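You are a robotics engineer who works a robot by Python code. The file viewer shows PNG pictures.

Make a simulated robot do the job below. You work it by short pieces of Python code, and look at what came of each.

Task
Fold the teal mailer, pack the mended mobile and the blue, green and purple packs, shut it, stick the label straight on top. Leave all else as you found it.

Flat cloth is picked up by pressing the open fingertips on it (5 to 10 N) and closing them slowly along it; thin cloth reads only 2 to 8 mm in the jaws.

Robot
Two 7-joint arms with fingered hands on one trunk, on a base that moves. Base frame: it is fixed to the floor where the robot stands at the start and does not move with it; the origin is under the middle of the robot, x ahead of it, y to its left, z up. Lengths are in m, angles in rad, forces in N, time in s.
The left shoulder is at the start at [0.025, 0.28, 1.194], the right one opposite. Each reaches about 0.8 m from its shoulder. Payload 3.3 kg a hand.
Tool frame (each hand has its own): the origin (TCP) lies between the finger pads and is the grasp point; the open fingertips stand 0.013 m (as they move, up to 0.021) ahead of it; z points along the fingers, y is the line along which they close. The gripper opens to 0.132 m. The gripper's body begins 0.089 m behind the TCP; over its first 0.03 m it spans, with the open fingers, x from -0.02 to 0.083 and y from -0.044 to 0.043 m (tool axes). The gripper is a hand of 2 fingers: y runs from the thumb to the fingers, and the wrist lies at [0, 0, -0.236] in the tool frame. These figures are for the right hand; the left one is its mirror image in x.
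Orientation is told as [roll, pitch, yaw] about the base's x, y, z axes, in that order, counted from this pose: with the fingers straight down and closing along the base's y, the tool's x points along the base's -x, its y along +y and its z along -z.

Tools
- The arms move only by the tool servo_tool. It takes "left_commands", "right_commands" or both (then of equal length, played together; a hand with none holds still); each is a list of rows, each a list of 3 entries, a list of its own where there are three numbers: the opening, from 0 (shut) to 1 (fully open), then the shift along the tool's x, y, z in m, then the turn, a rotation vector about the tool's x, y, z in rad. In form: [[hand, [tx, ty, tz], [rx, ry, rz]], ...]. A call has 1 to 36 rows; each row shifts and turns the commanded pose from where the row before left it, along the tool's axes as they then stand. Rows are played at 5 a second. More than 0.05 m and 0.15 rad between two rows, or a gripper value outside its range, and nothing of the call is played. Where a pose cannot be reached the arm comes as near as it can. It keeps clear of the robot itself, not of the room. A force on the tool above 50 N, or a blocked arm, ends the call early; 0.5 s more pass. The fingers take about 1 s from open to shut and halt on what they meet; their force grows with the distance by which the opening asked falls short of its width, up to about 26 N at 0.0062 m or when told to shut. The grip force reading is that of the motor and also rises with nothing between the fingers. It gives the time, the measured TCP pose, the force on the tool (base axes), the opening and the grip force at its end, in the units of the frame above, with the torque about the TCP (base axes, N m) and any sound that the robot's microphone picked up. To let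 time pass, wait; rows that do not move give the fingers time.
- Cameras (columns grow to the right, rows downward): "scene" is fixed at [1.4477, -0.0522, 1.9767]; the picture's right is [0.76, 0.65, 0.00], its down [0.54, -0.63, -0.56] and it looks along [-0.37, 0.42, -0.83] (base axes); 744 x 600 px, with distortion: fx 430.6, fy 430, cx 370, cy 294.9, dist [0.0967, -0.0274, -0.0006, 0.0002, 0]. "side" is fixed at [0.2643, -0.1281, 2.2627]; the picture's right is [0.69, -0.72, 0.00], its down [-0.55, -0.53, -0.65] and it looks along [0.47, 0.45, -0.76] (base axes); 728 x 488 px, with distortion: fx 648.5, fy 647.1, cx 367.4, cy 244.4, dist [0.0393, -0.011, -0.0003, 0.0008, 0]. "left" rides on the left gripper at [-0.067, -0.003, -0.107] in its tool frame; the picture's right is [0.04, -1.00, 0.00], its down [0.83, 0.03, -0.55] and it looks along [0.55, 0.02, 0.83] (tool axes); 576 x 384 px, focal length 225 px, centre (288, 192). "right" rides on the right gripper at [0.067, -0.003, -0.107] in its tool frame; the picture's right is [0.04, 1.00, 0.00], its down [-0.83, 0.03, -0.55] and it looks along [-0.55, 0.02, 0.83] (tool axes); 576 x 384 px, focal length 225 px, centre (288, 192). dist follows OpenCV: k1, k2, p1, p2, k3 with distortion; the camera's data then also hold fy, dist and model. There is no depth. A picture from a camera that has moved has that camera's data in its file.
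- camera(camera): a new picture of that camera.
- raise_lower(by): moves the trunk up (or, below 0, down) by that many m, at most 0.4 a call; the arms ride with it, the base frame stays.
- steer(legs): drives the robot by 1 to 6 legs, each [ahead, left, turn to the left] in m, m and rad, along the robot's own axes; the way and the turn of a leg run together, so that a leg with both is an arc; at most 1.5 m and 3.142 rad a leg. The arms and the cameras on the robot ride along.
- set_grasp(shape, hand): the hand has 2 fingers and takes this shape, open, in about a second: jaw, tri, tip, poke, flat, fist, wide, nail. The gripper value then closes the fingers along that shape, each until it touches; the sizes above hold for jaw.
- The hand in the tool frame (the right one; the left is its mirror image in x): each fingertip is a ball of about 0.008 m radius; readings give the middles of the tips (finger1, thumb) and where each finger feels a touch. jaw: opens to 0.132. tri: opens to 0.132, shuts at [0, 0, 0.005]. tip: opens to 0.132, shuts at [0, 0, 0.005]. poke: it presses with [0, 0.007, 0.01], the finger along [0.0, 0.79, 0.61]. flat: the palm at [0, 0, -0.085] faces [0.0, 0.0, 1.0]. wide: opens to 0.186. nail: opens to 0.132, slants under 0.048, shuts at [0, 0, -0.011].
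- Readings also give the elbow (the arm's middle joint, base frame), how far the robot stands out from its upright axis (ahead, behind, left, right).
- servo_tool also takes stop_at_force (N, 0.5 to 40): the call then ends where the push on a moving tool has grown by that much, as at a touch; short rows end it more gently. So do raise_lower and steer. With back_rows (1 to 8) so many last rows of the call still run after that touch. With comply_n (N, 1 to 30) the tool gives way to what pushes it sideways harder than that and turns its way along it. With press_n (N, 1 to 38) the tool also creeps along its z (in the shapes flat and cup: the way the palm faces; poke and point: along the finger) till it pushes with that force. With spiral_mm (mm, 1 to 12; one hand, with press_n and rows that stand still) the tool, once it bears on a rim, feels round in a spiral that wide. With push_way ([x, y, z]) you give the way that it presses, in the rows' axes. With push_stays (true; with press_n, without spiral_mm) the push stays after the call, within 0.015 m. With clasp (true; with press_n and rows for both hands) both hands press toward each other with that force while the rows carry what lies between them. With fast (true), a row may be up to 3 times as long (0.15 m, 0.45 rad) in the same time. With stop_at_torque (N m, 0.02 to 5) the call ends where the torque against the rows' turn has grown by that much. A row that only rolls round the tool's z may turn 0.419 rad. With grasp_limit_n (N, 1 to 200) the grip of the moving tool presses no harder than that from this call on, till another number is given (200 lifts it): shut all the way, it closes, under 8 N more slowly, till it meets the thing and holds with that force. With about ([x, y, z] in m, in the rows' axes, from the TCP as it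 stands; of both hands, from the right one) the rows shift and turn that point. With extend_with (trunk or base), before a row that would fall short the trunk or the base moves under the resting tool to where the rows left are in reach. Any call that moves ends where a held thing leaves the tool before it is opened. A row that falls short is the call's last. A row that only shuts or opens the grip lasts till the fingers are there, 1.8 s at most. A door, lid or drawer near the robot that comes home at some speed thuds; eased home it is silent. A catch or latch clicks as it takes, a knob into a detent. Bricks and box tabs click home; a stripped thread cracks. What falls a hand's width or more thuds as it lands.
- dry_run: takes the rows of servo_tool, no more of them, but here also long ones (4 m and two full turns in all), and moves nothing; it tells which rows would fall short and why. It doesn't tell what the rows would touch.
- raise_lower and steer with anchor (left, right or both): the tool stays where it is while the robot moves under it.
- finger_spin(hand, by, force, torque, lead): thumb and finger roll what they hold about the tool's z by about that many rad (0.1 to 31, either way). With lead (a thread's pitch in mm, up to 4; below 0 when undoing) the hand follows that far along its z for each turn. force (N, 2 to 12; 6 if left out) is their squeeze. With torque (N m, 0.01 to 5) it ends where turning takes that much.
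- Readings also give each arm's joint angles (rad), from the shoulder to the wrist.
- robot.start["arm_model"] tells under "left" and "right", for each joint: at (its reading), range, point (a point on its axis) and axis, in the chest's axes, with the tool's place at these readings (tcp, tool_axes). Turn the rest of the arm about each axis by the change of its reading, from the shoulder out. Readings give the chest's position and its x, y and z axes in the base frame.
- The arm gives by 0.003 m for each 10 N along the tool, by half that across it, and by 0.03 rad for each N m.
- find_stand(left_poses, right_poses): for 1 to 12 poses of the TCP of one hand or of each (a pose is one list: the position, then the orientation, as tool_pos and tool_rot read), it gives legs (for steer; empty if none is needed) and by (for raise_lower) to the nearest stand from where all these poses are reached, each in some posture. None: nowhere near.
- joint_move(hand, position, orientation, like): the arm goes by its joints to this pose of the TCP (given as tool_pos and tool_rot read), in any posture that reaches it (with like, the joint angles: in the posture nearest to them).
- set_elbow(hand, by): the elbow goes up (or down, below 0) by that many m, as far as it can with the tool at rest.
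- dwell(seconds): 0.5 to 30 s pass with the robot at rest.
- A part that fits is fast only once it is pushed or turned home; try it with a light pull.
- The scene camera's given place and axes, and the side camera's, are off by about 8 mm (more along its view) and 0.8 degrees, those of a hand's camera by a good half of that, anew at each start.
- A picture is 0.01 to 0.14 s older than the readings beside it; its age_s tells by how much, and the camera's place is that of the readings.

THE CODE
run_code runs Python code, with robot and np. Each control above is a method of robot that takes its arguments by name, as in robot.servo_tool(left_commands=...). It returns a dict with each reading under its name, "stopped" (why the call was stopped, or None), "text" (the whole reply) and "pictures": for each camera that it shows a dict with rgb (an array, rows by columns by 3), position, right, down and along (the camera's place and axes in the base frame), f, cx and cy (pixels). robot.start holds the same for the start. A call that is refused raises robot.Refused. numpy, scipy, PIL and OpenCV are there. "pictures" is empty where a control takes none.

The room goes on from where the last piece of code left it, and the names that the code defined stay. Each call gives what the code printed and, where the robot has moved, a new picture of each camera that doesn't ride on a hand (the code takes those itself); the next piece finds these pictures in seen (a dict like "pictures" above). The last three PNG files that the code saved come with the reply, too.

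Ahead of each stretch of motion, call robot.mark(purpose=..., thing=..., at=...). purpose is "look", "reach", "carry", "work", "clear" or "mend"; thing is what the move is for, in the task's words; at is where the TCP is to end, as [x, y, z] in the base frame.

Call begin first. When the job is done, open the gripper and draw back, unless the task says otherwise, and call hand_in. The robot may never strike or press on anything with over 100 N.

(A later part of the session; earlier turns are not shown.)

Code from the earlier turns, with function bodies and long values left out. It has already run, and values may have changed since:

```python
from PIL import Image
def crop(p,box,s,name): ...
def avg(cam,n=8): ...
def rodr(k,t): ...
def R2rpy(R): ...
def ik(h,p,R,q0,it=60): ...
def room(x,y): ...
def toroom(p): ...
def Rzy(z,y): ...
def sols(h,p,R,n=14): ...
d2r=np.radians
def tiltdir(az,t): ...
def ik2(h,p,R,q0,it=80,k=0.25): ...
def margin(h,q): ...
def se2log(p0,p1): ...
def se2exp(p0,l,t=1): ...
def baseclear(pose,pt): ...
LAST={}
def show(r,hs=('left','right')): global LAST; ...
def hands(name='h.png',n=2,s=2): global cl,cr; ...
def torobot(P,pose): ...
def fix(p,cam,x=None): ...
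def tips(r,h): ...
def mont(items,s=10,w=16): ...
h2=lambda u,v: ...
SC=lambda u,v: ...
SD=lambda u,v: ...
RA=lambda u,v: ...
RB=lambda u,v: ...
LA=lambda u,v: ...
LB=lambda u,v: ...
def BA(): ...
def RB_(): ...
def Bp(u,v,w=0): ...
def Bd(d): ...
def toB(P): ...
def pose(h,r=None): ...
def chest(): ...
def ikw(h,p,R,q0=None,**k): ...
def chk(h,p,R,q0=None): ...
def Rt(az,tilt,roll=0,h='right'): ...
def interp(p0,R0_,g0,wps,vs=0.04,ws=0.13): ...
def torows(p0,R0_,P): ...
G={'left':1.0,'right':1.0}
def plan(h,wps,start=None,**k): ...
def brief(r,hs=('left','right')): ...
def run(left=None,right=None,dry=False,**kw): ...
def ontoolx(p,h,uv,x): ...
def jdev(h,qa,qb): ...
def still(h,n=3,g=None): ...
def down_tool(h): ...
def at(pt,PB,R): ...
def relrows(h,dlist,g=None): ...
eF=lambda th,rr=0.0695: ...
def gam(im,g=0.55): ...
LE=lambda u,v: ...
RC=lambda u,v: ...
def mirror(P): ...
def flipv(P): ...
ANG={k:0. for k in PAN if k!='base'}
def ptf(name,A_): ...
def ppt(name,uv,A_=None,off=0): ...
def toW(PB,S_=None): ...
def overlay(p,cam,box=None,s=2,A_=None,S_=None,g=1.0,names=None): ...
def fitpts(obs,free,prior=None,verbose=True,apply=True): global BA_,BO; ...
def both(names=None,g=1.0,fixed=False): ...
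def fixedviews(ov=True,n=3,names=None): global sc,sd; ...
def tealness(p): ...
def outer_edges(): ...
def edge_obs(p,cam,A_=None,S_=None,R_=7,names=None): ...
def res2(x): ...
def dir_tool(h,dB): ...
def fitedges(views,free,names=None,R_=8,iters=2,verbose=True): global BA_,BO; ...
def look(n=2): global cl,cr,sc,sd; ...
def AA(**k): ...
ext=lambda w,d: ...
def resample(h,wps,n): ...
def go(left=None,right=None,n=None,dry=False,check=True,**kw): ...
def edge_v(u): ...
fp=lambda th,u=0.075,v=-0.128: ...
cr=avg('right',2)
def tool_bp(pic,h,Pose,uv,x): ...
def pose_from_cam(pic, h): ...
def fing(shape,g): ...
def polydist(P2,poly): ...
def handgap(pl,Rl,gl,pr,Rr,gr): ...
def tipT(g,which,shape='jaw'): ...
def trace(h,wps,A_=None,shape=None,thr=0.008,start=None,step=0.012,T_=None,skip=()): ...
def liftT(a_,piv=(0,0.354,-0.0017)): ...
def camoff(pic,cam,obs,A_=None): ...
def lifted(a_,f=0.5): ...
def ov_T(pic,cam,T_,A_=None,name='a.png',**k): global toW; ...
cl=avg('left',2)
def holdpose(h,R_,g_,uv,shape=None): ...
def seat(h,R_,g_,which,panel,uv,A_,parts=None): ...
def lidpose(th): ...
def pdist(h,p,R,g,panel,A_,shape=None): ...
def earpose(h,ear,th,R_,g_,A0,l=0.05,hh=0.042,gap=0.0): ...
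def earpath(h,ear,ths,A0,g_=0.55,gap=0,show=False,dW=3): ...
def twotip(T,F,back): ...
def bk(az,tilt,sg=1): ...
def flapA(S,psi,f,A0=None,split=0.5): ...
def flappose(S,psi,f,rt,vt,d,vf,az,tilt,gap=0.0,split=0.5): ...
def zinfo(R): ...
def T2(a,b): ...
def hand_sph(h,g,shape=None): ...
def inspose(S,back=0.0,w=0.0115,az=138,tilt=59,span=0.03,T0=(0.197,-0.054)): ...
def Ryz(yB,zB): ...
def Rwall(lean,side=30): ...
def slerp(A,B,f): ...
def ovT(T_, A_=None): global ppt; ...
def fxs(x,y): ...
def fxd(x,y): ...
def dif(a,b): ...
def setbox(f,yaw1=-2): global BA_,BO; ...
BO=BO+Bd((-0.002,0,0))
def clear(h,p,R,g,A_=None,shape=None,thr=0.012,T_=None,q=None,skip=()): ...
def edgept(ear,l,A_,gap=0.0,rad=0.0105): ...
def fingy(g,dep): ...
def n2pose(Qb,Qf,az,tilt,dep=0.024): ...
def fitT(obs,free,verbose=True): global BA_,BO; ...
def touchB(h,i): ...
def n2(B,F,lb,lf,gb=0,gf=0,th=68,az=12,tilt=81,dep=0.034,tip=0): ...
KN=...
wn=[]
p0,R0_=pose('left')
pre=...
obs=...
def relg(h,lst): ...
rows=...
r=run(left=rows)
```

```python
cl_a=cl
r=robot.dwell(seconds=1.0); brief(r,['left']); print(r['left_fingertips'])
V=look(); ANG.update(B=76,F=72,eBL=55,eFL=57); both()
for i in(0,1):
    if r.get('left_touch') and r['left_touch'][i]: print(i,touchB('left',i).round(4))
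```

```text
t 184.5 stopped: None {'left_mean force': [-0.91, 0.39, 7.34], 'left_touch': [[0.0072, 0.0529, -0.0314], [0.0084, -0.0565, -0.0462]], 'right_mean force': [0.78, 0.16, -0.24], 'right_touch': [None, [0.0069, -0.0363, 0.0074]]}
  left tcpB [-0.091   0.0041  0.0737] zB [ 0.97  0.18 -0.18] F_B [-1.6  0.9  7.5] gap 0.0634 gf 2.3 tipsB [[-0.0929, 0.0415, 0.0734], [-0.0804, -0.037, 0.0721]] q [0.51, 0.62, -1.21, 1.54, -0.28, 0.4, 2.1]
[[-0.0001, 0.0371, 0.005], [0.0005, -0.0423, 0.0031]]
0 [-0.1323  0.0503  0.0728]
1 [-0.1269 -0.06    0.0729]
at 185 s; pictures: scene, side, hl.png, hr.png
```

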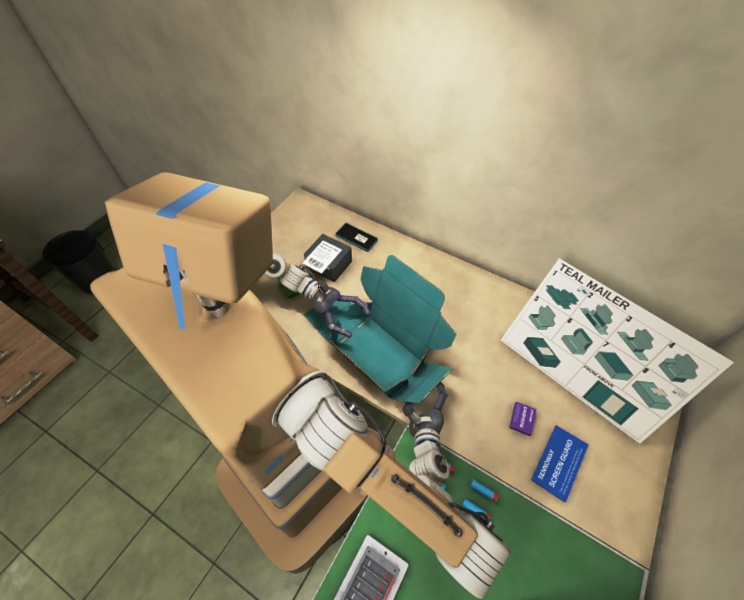

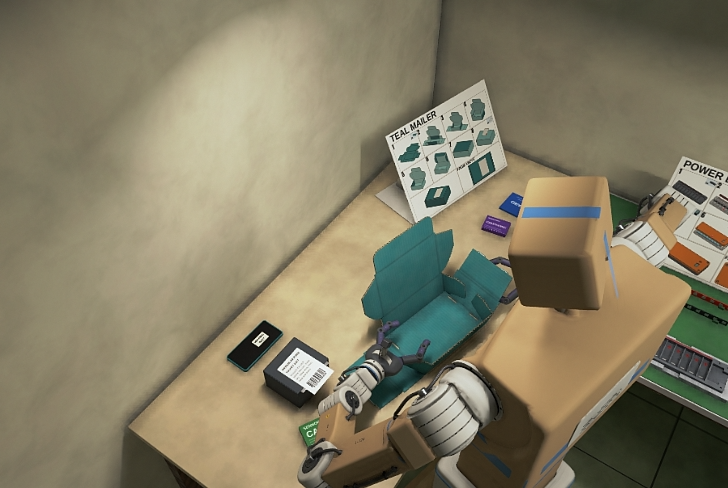

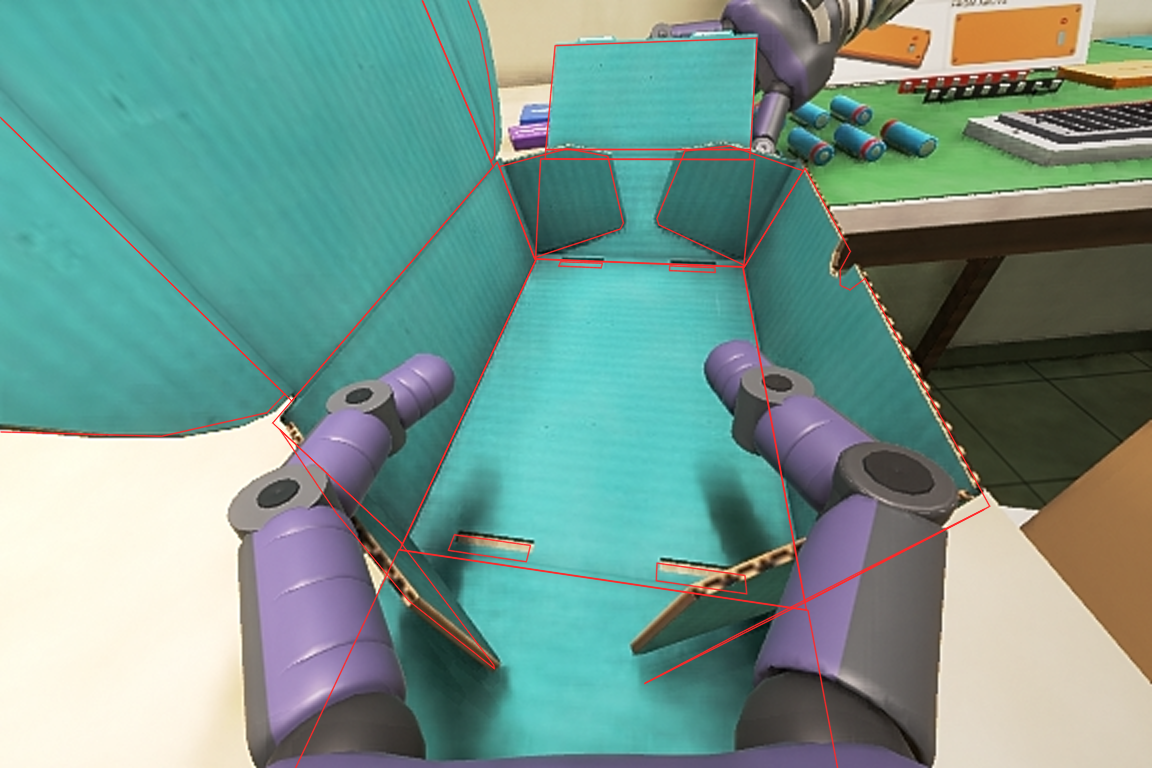

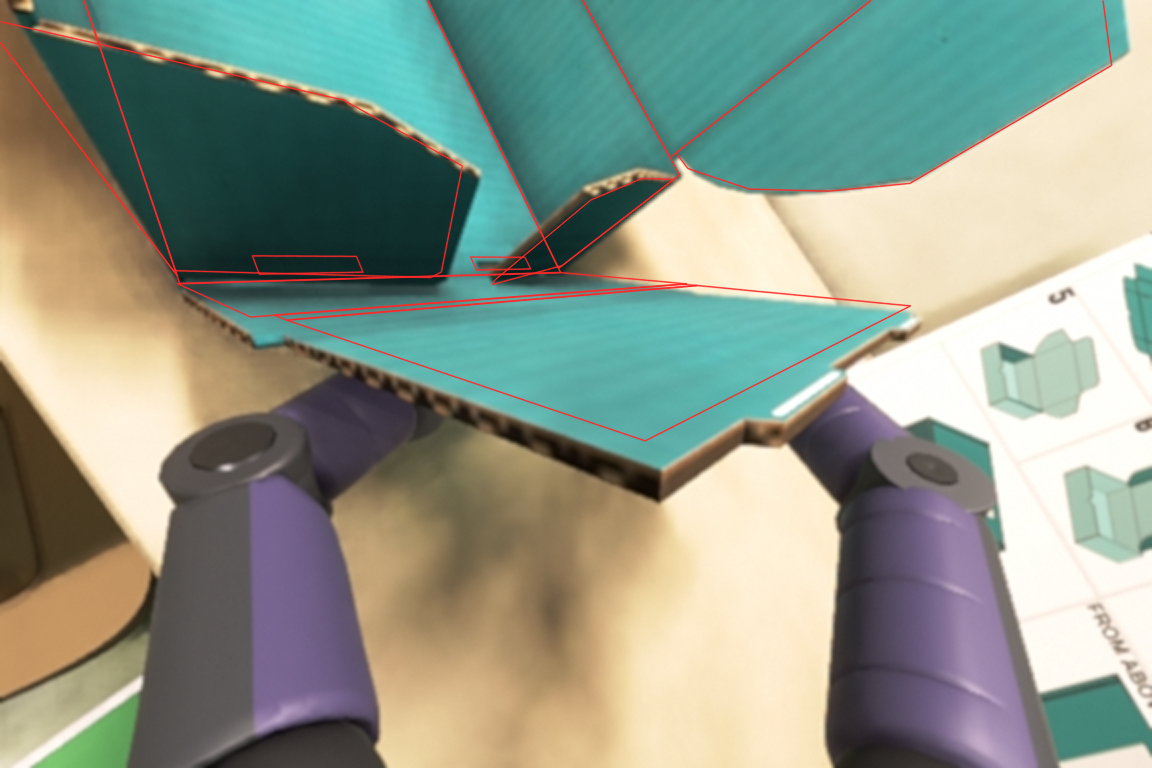

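```python
p0,R0_=pose('left'); piv=Bp(-0.129,-0.005,0.073); ax=Bd((0.17,-0.985,0)); wl=[]
for f,dz in ((0.3,-0.0005),(0.6,-0.0012),(0.85,-0.002),(1,-0.0028)):
    Rq=rodr(ax/np.linalg.norm(ax),d2r(6*f)); wl.append((piv+Rq@(p0-piv)+Bd((0.002*f,0.004*f,dz)),Rq@R0_,0.61))
print(zinfo(wl[-1][1]),clear('left',*wl[-1],thr=0.02,skip=('eBL','eFL')),(wl[-1][0]-wl[-1][1][:,2]*0.236).round(3))
rows=torows(p0,R0_,wl+[wl[-1]])
r=run(left=rows); print(r['left_fingertips'])
V=look(); ANG.update(B=84,F=82,eBL=62,eFL=62); both()
for i in(0,1):
    if r.get('left_touch') and r['left_touch'][i]: print(i,touchB('left',i).round(4))
```

```text
az 10 tilt 85 {'wrist-printer': 19, 'wrist-label': 23} [0.761 0.394 0.913]
t 186.4 stopped: None {'left_touch': [[0.0077, 0.0567, -0.0357], [0.0083, -0.0596, -0.0485]], 'right_touch': [None, [0.0077, -0.0354, 0.0055]], "left joints allow a turn about the tool's z of": [5.76, -1.571]}
  left tcpB [-0.0894  0.01    0.0766] zB [ 0.98  0.19 -0.08] F_B [-1.   0.6 10.2] gap 0.0776 gf 0.2 tipsB [[-0.0927, 0.0578, 0.0773], [-0.0761, -0.0359, 0.0751]] q [0.48, 0.58, -1.19, 1.44, -0.24, 0.54, 2.07]
[[-0.0005, 0.0476, 0.0057], [0.0005, -0.0476, 0.0046]]
0 [-0.1355  0.059   0.0725]
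1 [-0.1265 -0.0576  0.0712]
at 186 s; pictures: scene, side, hl.png, hr.png
```

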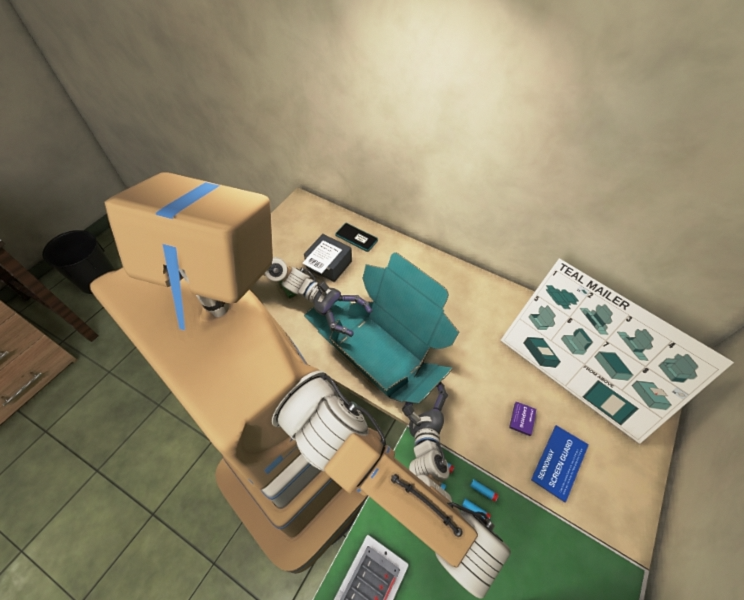

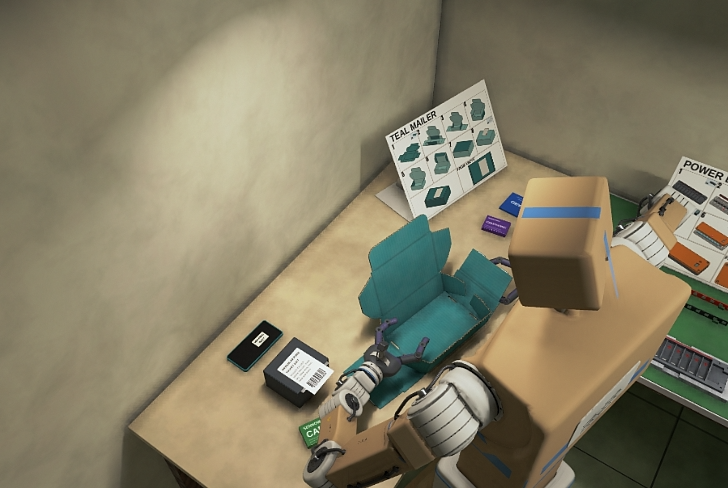

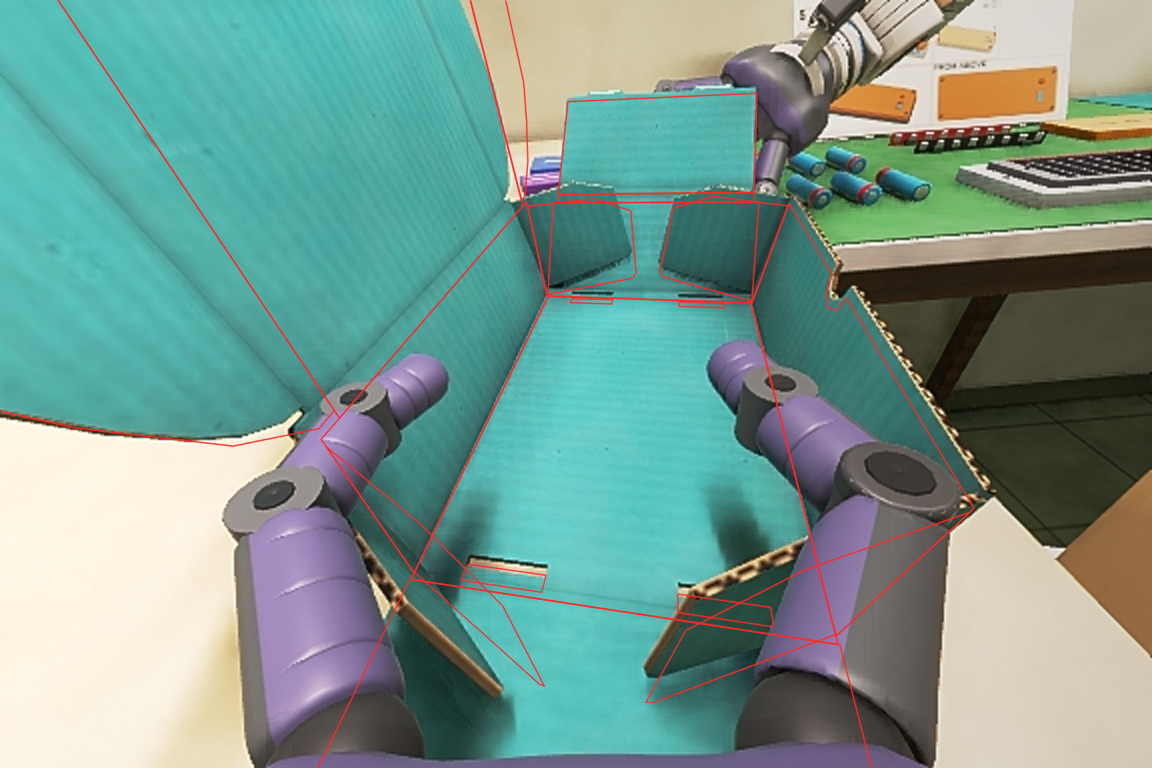

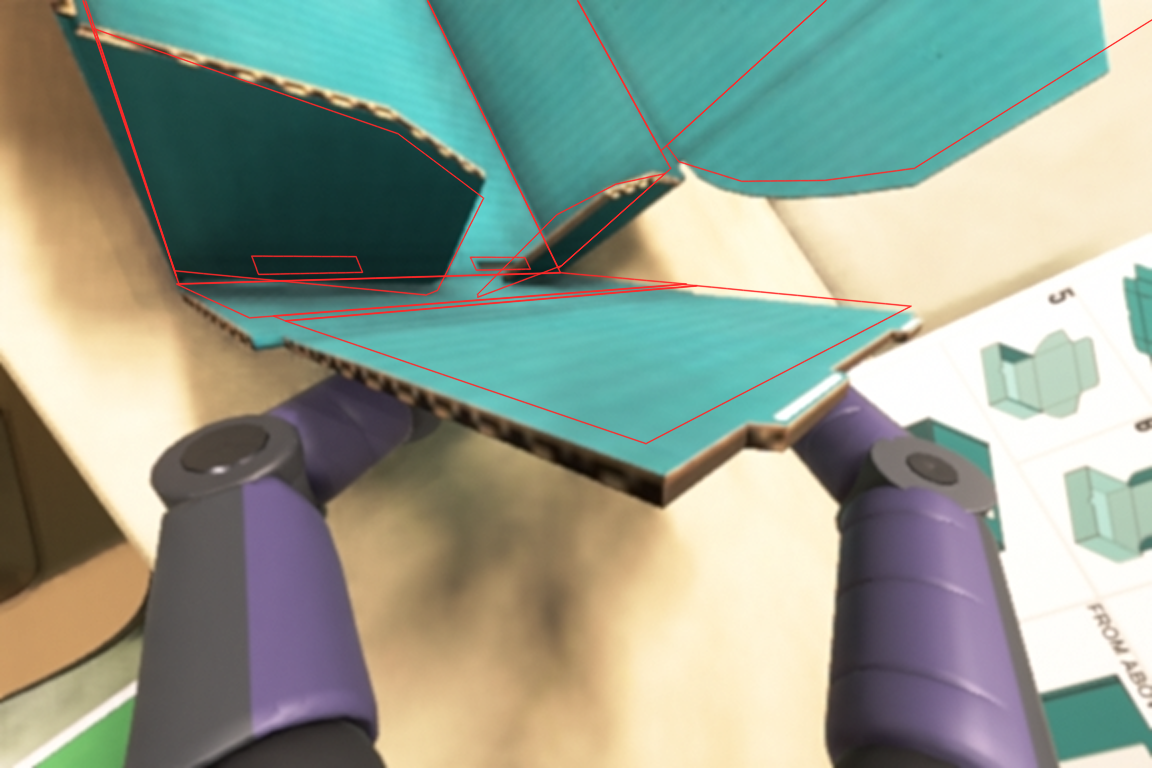

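```python
from scipy.optimize import brentq
BO_true=BO.copy(); BO=BO_true+[0.0022,0.0005,0]
def flapg(S,psi,f,rt,vt,vf,az,tilt,g_,gap=0.0):
    d=brentq(lambda d:flappose(S,psi,f,rt,vt,d,vf,az,tilt,gap)[2]-g_,0.005,0.069); w=flappose(S,psi,f,rt,vt,d,vf,az,tilt,gap); return (w[0],w[1],g_),d
g0=G['right']; print(g0)
KB=[(68,0,0.057,-0.028,0.018,140,66,0.003),(80,4,0.056,-0.026,0.014,143,66,0),(88,18,0.056,-0.020,0.010,150,64,0),(89,35,0.056,-0.014,0.006,157,59,0),(89,52,0.055,-0.008,0.003,164,51,0),(89,70,0.053,-0.003,0.002,170,41,0),(89,88,0.049,0,0,175,29,0)]
wr=[]
for k in KB:
    w,d=flapg('R',*k[:7],g0,k[7]); wr.append(w); print(k[:2],'d %.3f'%d,zinfo(w[1]),toB(w[0]).round(3),clear('right',*w,flapA('R',k[0],k[1],AA(B=75,F=80,eFR=89,eBR=89)),thr=0.004),handgap(*pose('left'),0.61,*w))
robot.mark(purpose='work',thing='teal mailer: roll the right inner wall in',at=wr[-1][0].tolist())
r=go(right=wr,n=18); print(r['left_force'],r.get('left_touch'))
V=look(); ANG.update(B=75,F=80,eBL=50,eFR=90,eBR=90,oR=89,sR=44,iR=44); fixedviews(True); both()
```

```text
0.41583743786311017
(68, 0) d 0.035 az 134 tilt 71 [ 0.161 -0.008  0.076] {'ttip-oR': 0, 't0-oR': 3, 'ftip-iR': 3} ('ttip', 'ttip', 207)
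(80, 4) d 0.038 az 139 tilt 71 [ 0.142 -0.009  0.085] {'ttip-oR': 0, 'ftip-iR': 0} ('ttip', 'ttip', 196)
(88, 18) d 0.041 az 148 tilt 68 [ 0.125 -0.007  0.09 ] {'ttip-eFR': 3, 'ttip-oR': 0, 'ftip-iR': 0} ('ttip', 'ftip', 185)
(89, 35) d 0.043 az 156 tilt 62 [ 0.116 -0.006  0.09 ] {'ttip-eFR': 2, 'ttip-oR': 0, 'ftip-iR': 0} ('ttip', 'ftip', 168)
(89, 52) d 0.044 az 164 tilt 53 [ 0.109 -0.004  0.087] {'ttip-eFR': 3, 'ttip-oR': 0, 'ftip-iR': 0} ('ttip', 'ftip', 154)
(89, 70) d 0.045 az 170 tilt 43 [ 0.103 -0.001  0.081] {'ttip-oR': 0, 'ftip-iR': 0} ('ttip', 'ftip', 141)
(89, 88) d 0.046 az 175 tilt 33 [ 0.099 -0.     0.073] {'ttip-oR': 0, 'ftip-iR': 0} ('ttip', 'ftip', 131)
t 190.5 stopped: None {'left_touch': [[0.0068, 0.0573, -0.0364], [0.0076, -0.0591, -0.05]], 'right_touch': [[0.005, 0.0378, 0.0141], None], "right joints allow a turn about the tool's z of": [2.094, -4.014]}
  right tcpB [ 0.1006 -0.0007  0.0743] zB [-0.56  0.04 -0.83] F_B [3.  1.6 5.3] gap 0.0569 gf 0.0 tipsB [[0.0675, -0.0008, 0.0906], [0.1283, -0.0002, 0.051]] q [1.39, 0.93, -1.85, 1.92, -0.7, 0.07, 0.92]
[-1.4, -0.1, 9.1] [[0.0068, 0.0573, -0.0364], [0.0076, -0.0591, -0.05]]
at 191 s; pictures: scene, side, fx.png, hl.png, hr.png
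```

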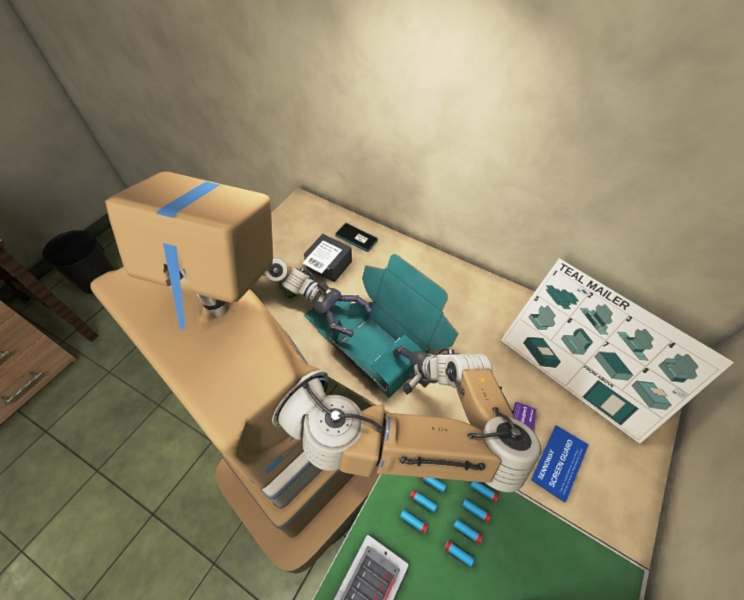

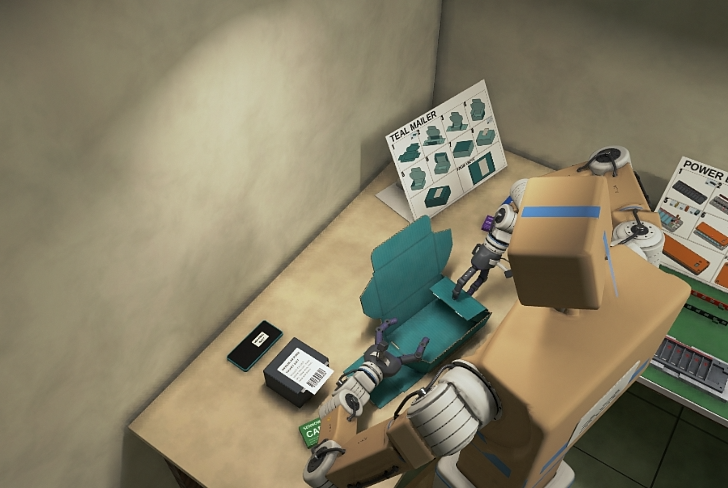

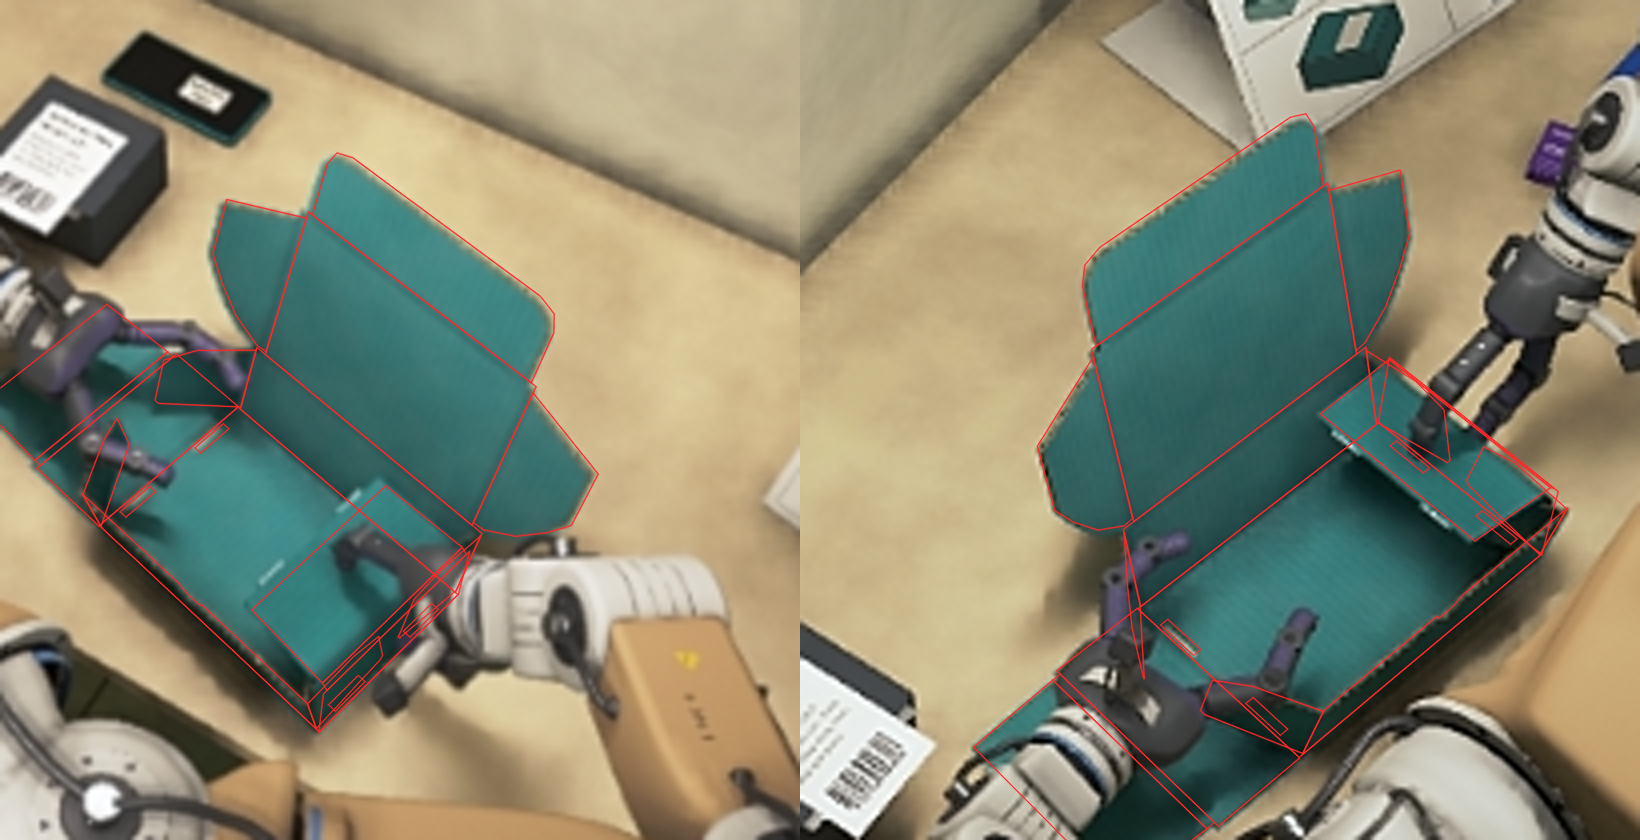

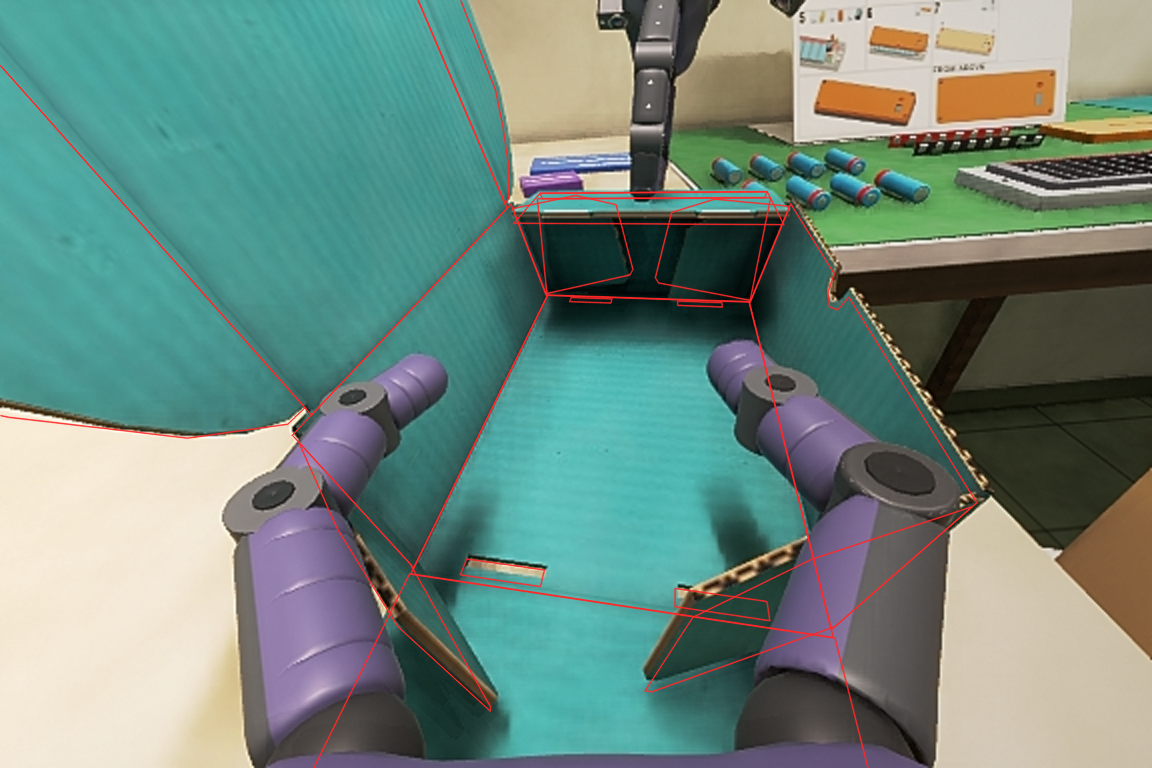

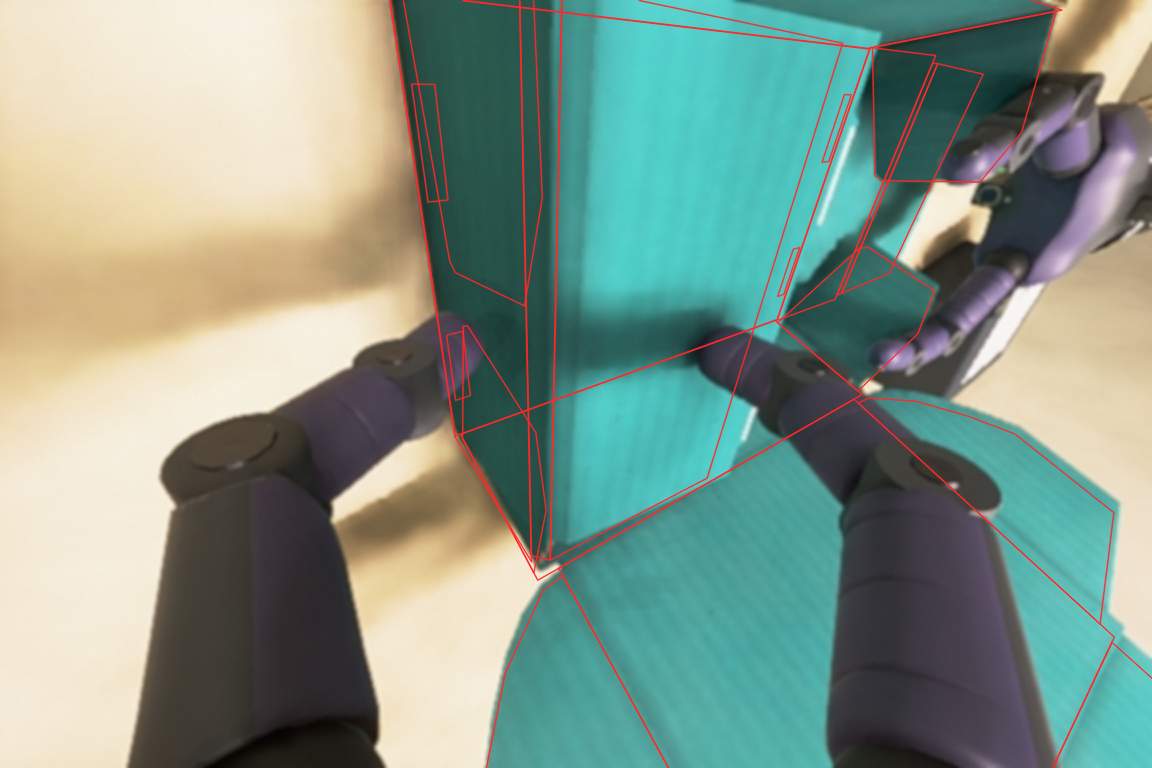

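```python
V=look(); both(); fixedviews(True)
```

```text
at 191 s; pictures: hl.png, hr.png, fx.png
```

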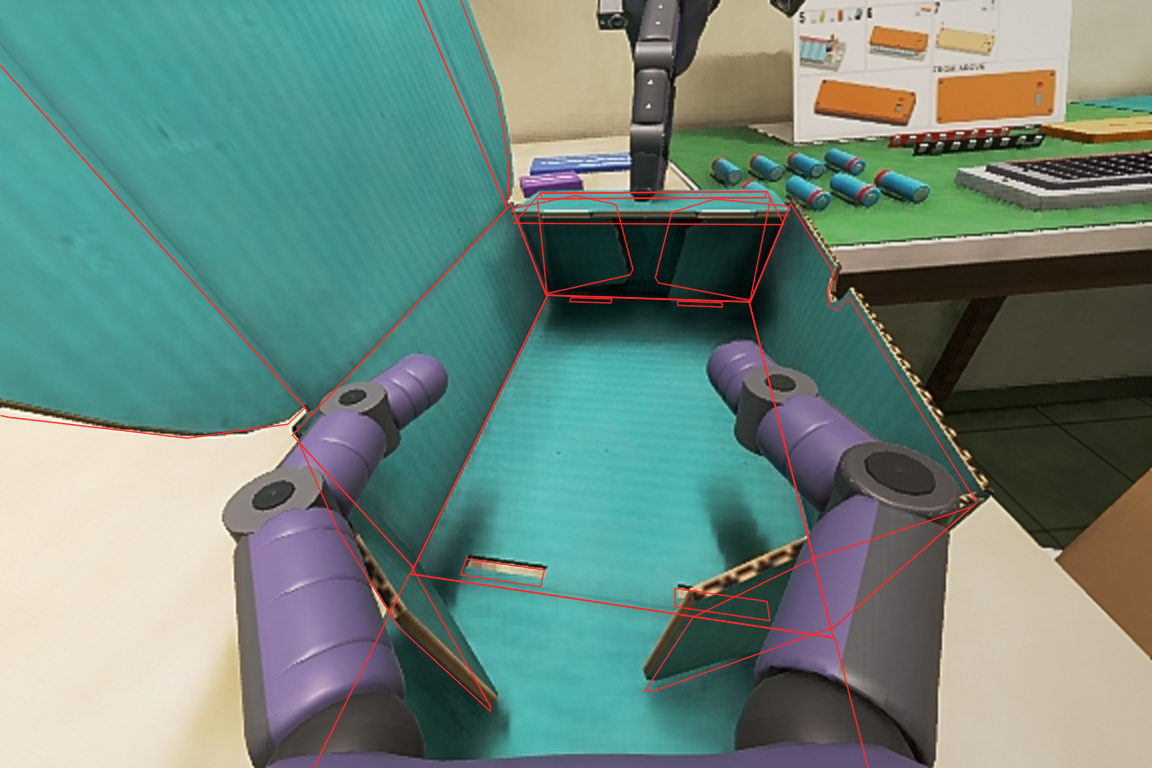

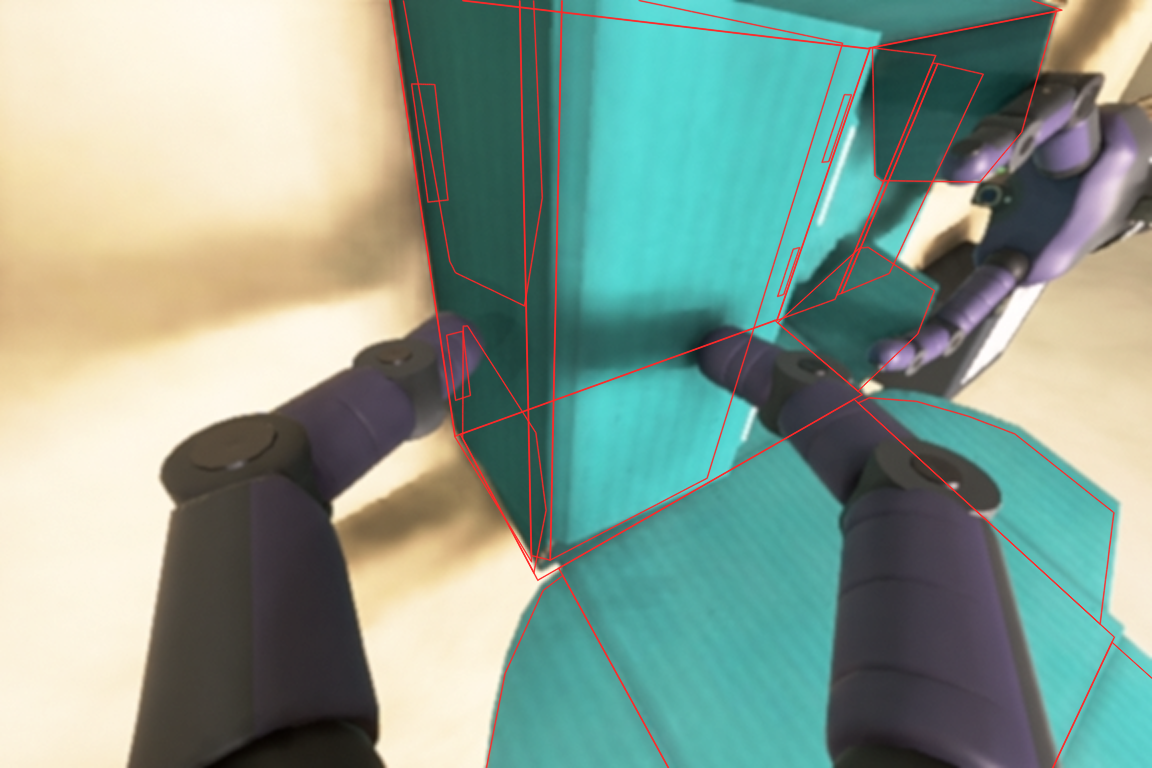

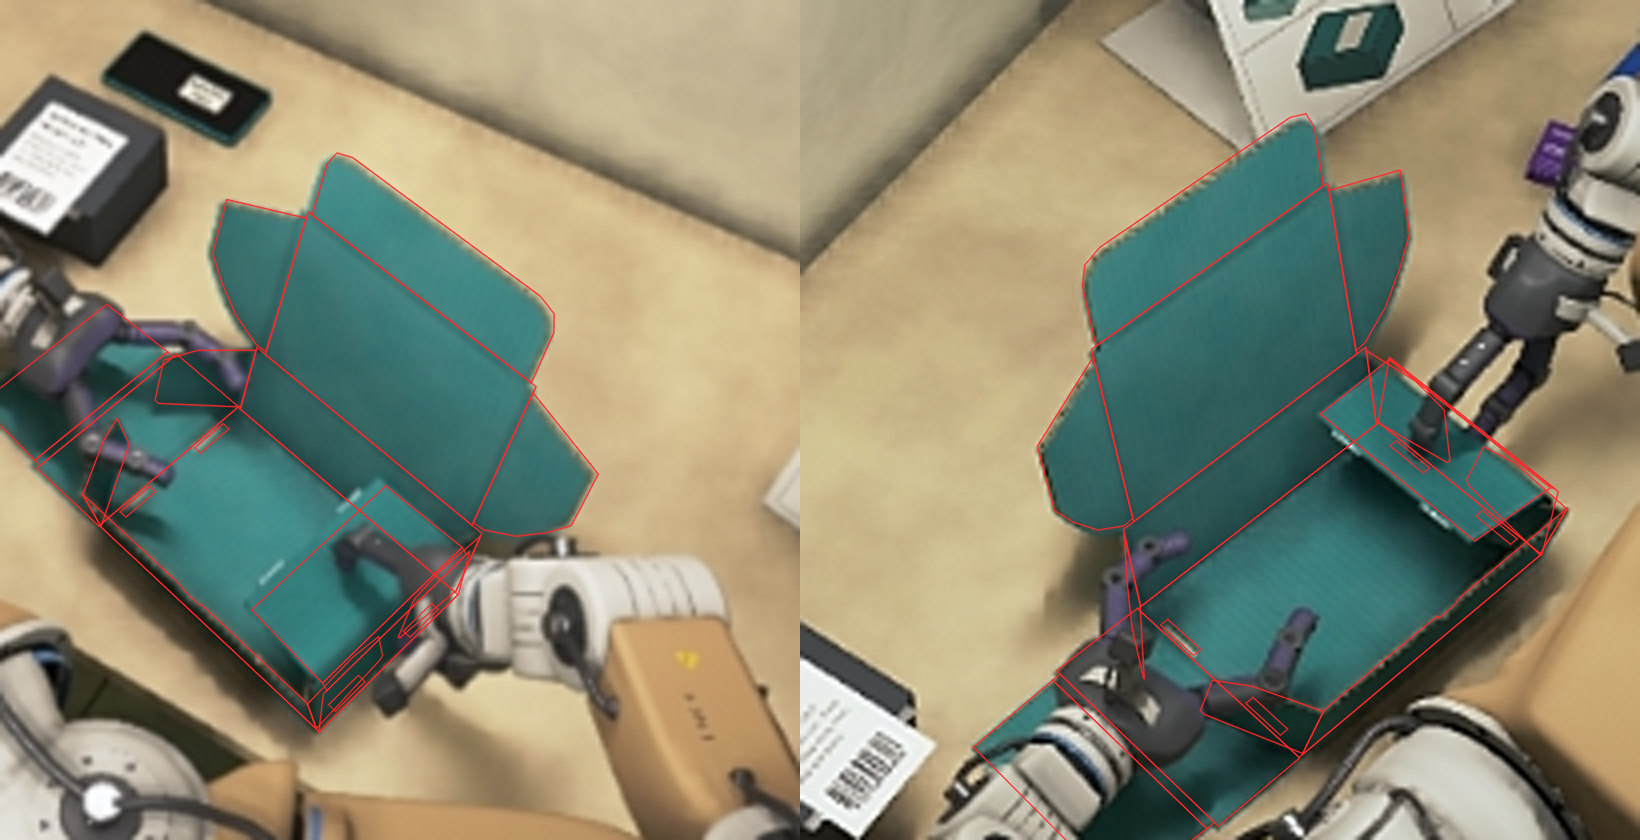

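```python
cl=avg('left',6); cr=avg('right',4)
a=np.array(crop(cl,(235,75,415,175),7,'a.png')); Image.fromarray(gam(a,0.6)).save('a.png')
Image.fromarray(np.hstack([overlay(sc,'scene',(360,320,450,410),9,names=[],g=0.7),overlay(sd,'side',(415,255,505,345),9,names=[],g=0.7)])).save('b.png')
Image.fromarray(overlay(cr,'right',(170,0,460,310),3.5,names=[],g=0.8)).save('c.png')
print(LAST['left_force'],LAST['right_force'],LAST['left_touch'],LAST['right_touch'])
```

```text
[-1.4, -0.1, 9.1] [3.1, 1.4, 5.3] [[0.0068, 0.0573, -0.0364], [0.0076, -0.0591, -0.05]] [[0.005, 0.0378, 0.0141], None]
at 191 s; pictures: a.png, b.png, c.png
```

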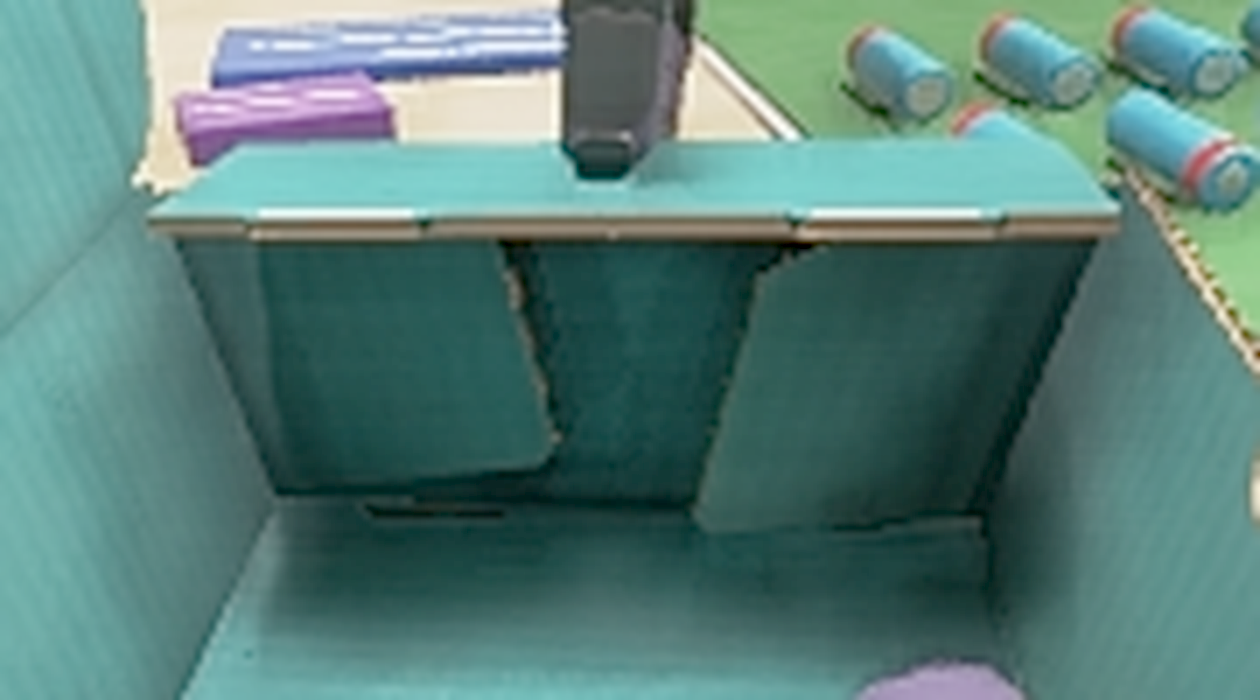

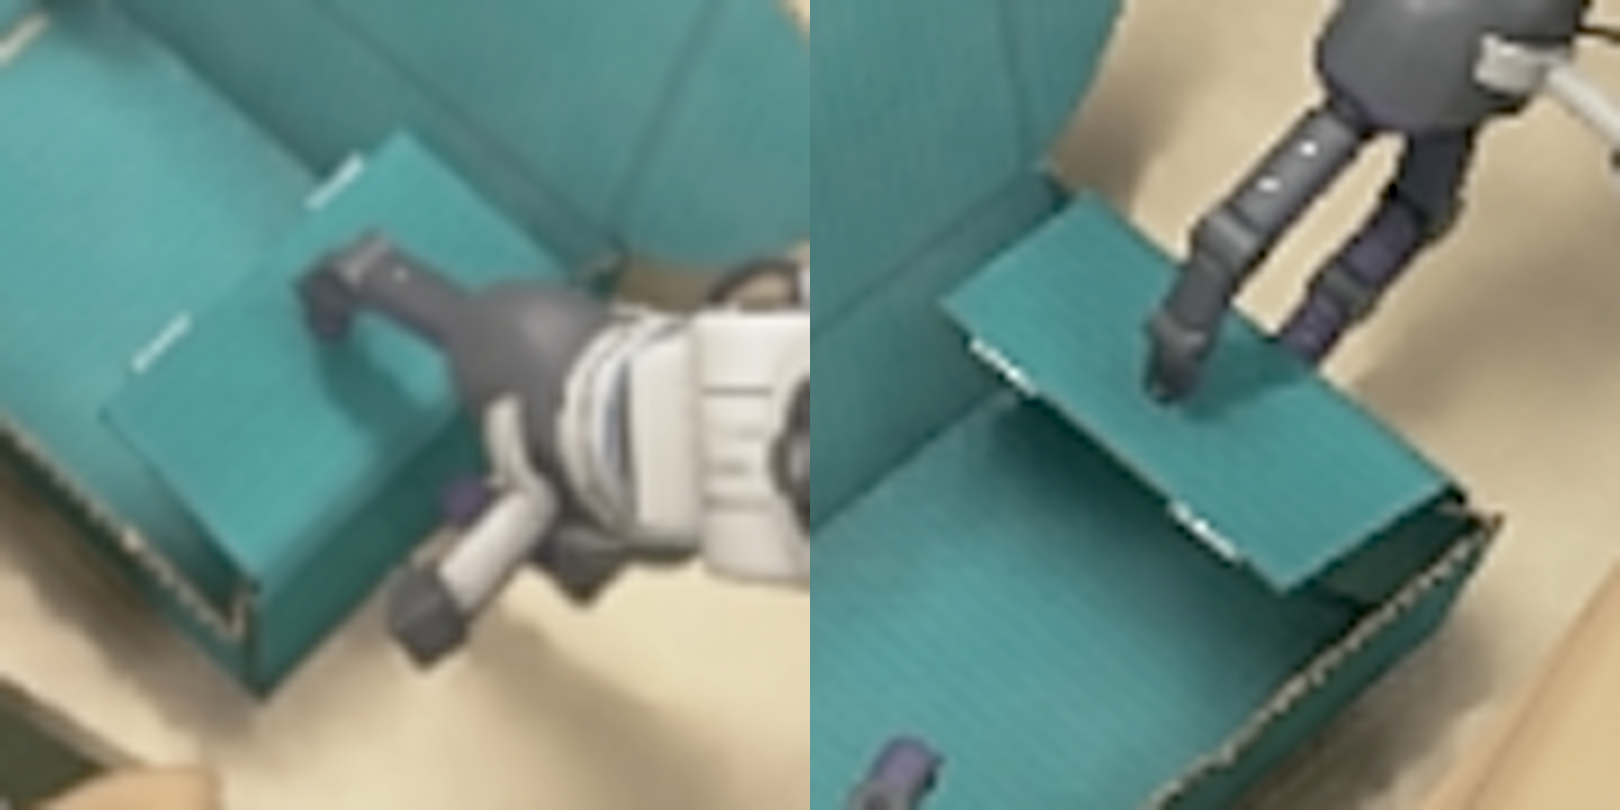

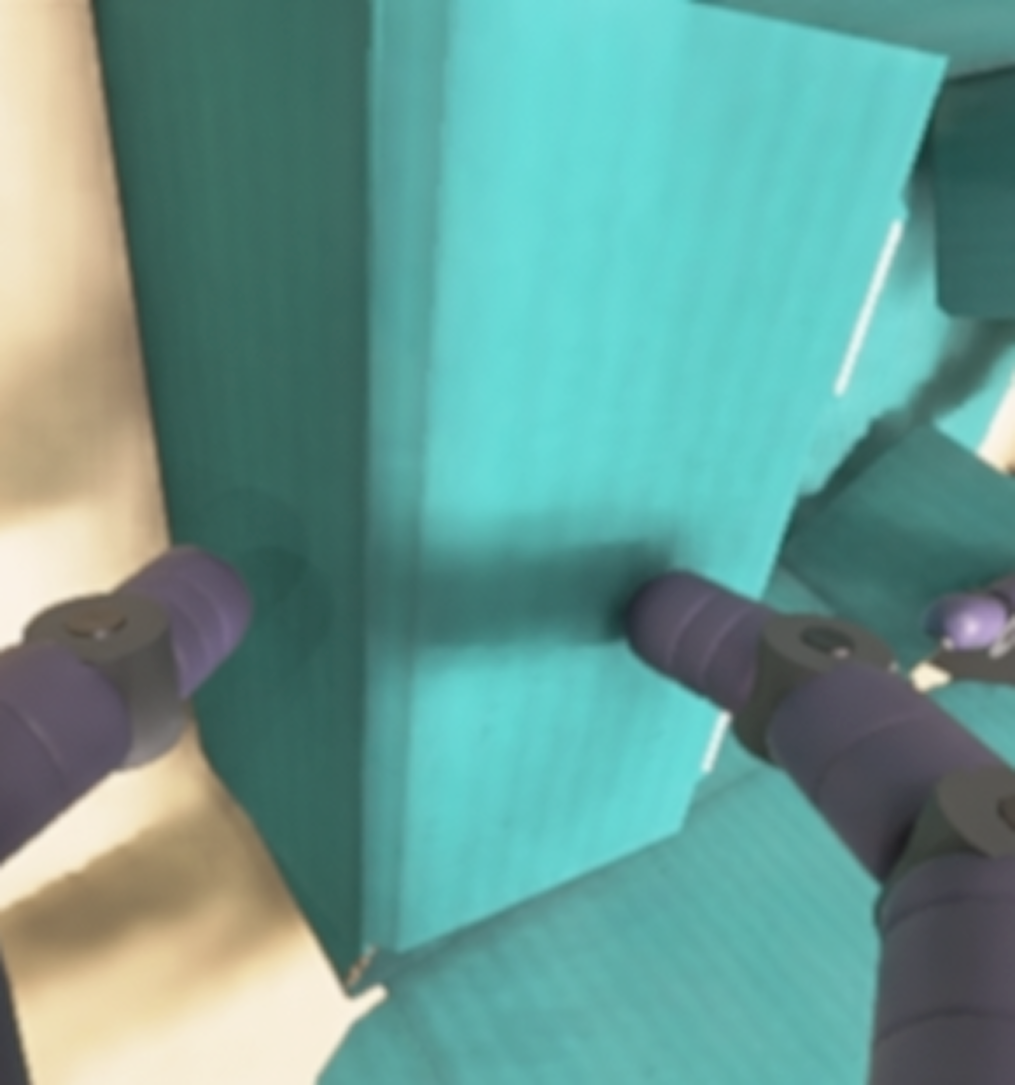

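```python
def zp(X,Y,box,s): return np.array([(X+.5)/s-.5+box[0],(Y+.5)/s-.5+box[1]])
L_=lambda X,Y: zp(X,Y,(235,75),7); R_z=lambda X,Y: zp(X,Y,(170,0),3.5); D_=lambda X,Y: zp(X-810,Y,(415,255),9); S_z=lambda X,Y: zp(X,Y,(360,320),9)
obs=[(cl,'left','iR',(0.2615,0.068),L_(152,226)),(cl,'left','iR',(0.2615,-0.068),L_(1116,224)),
(cl,'left','base',(0.1145,0.074),L_(272,493)),(cl,'left','base',(0.1145,-0.074),L_(985,520)),
(cl,'left','eBR',(0.181,0.08),L_(556,440)),(cl,'left','eFR',(0.181,-0.08),L_(697,515)),(cl,'left','eFR',(0.181,-0.126),L_(760,280)),
(cr,'right','iR',(0.2615,-0.068),R_z(947,57)),(cr,'right','iR',(0.2615,0.068),R_z(681,828)),(cr,'right','oR',(0.1855,0.0745),R_z(350,995)),(cr,'right','oR',(0.1145,0.0745),R_z(200,748)),
(sd,'side','iR',(0.2615,0.068),D_(940,300)),(sd,'side','iR',(0.2615,-0.068),D_(1285,595)),(sd,'side','F',(0.112,-0.1435),D_(1500,517)),
(sc,'scene','iR',(0.2615,0.068),S_z(405,125)),(sc,'scene','iR',(0.2615,-0.068),S_z(100,412)),(sc,'scene','base',(0.1145,-0.074),S_z(260,697))]
BO_plan=BO.copy()
T_,of=fitT(obs,['x','y','yaw','oR','sR','iR','F','B','eFR','eBR','lx','ly','lz','rx','ry','rz'])
print(toB(tips(LAST,'right')))
```

```text
{'x': -1.36, 'y': -0.56, 'yaw': -0.28, 'oR': 91.2, 'sR': 79.5, 'iR': 0.2, 'F': 80.0, 'B': 74.0, 'eFR': 118.9, 'eBR': 104.5, 'lx': -2.15, 'ly': 0.16, 'lz': -2.06, 'rx': -0.51, 'ry': 1.37, 'rz': -1.28} res [0.7 0.5 0.9 0.2 0.  1.  0.4 0.4 3.1 6.5 3.3 1.  0.7 0.3 2.  0.2 0.7] [1.0846 0.4056 0.821 ] -4.39
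[[0.0688 0.0002 0.0906]
 [0.1297 0.0011 0.051 ]]
at 191 s; pictures: none, as the robot has not moved
```

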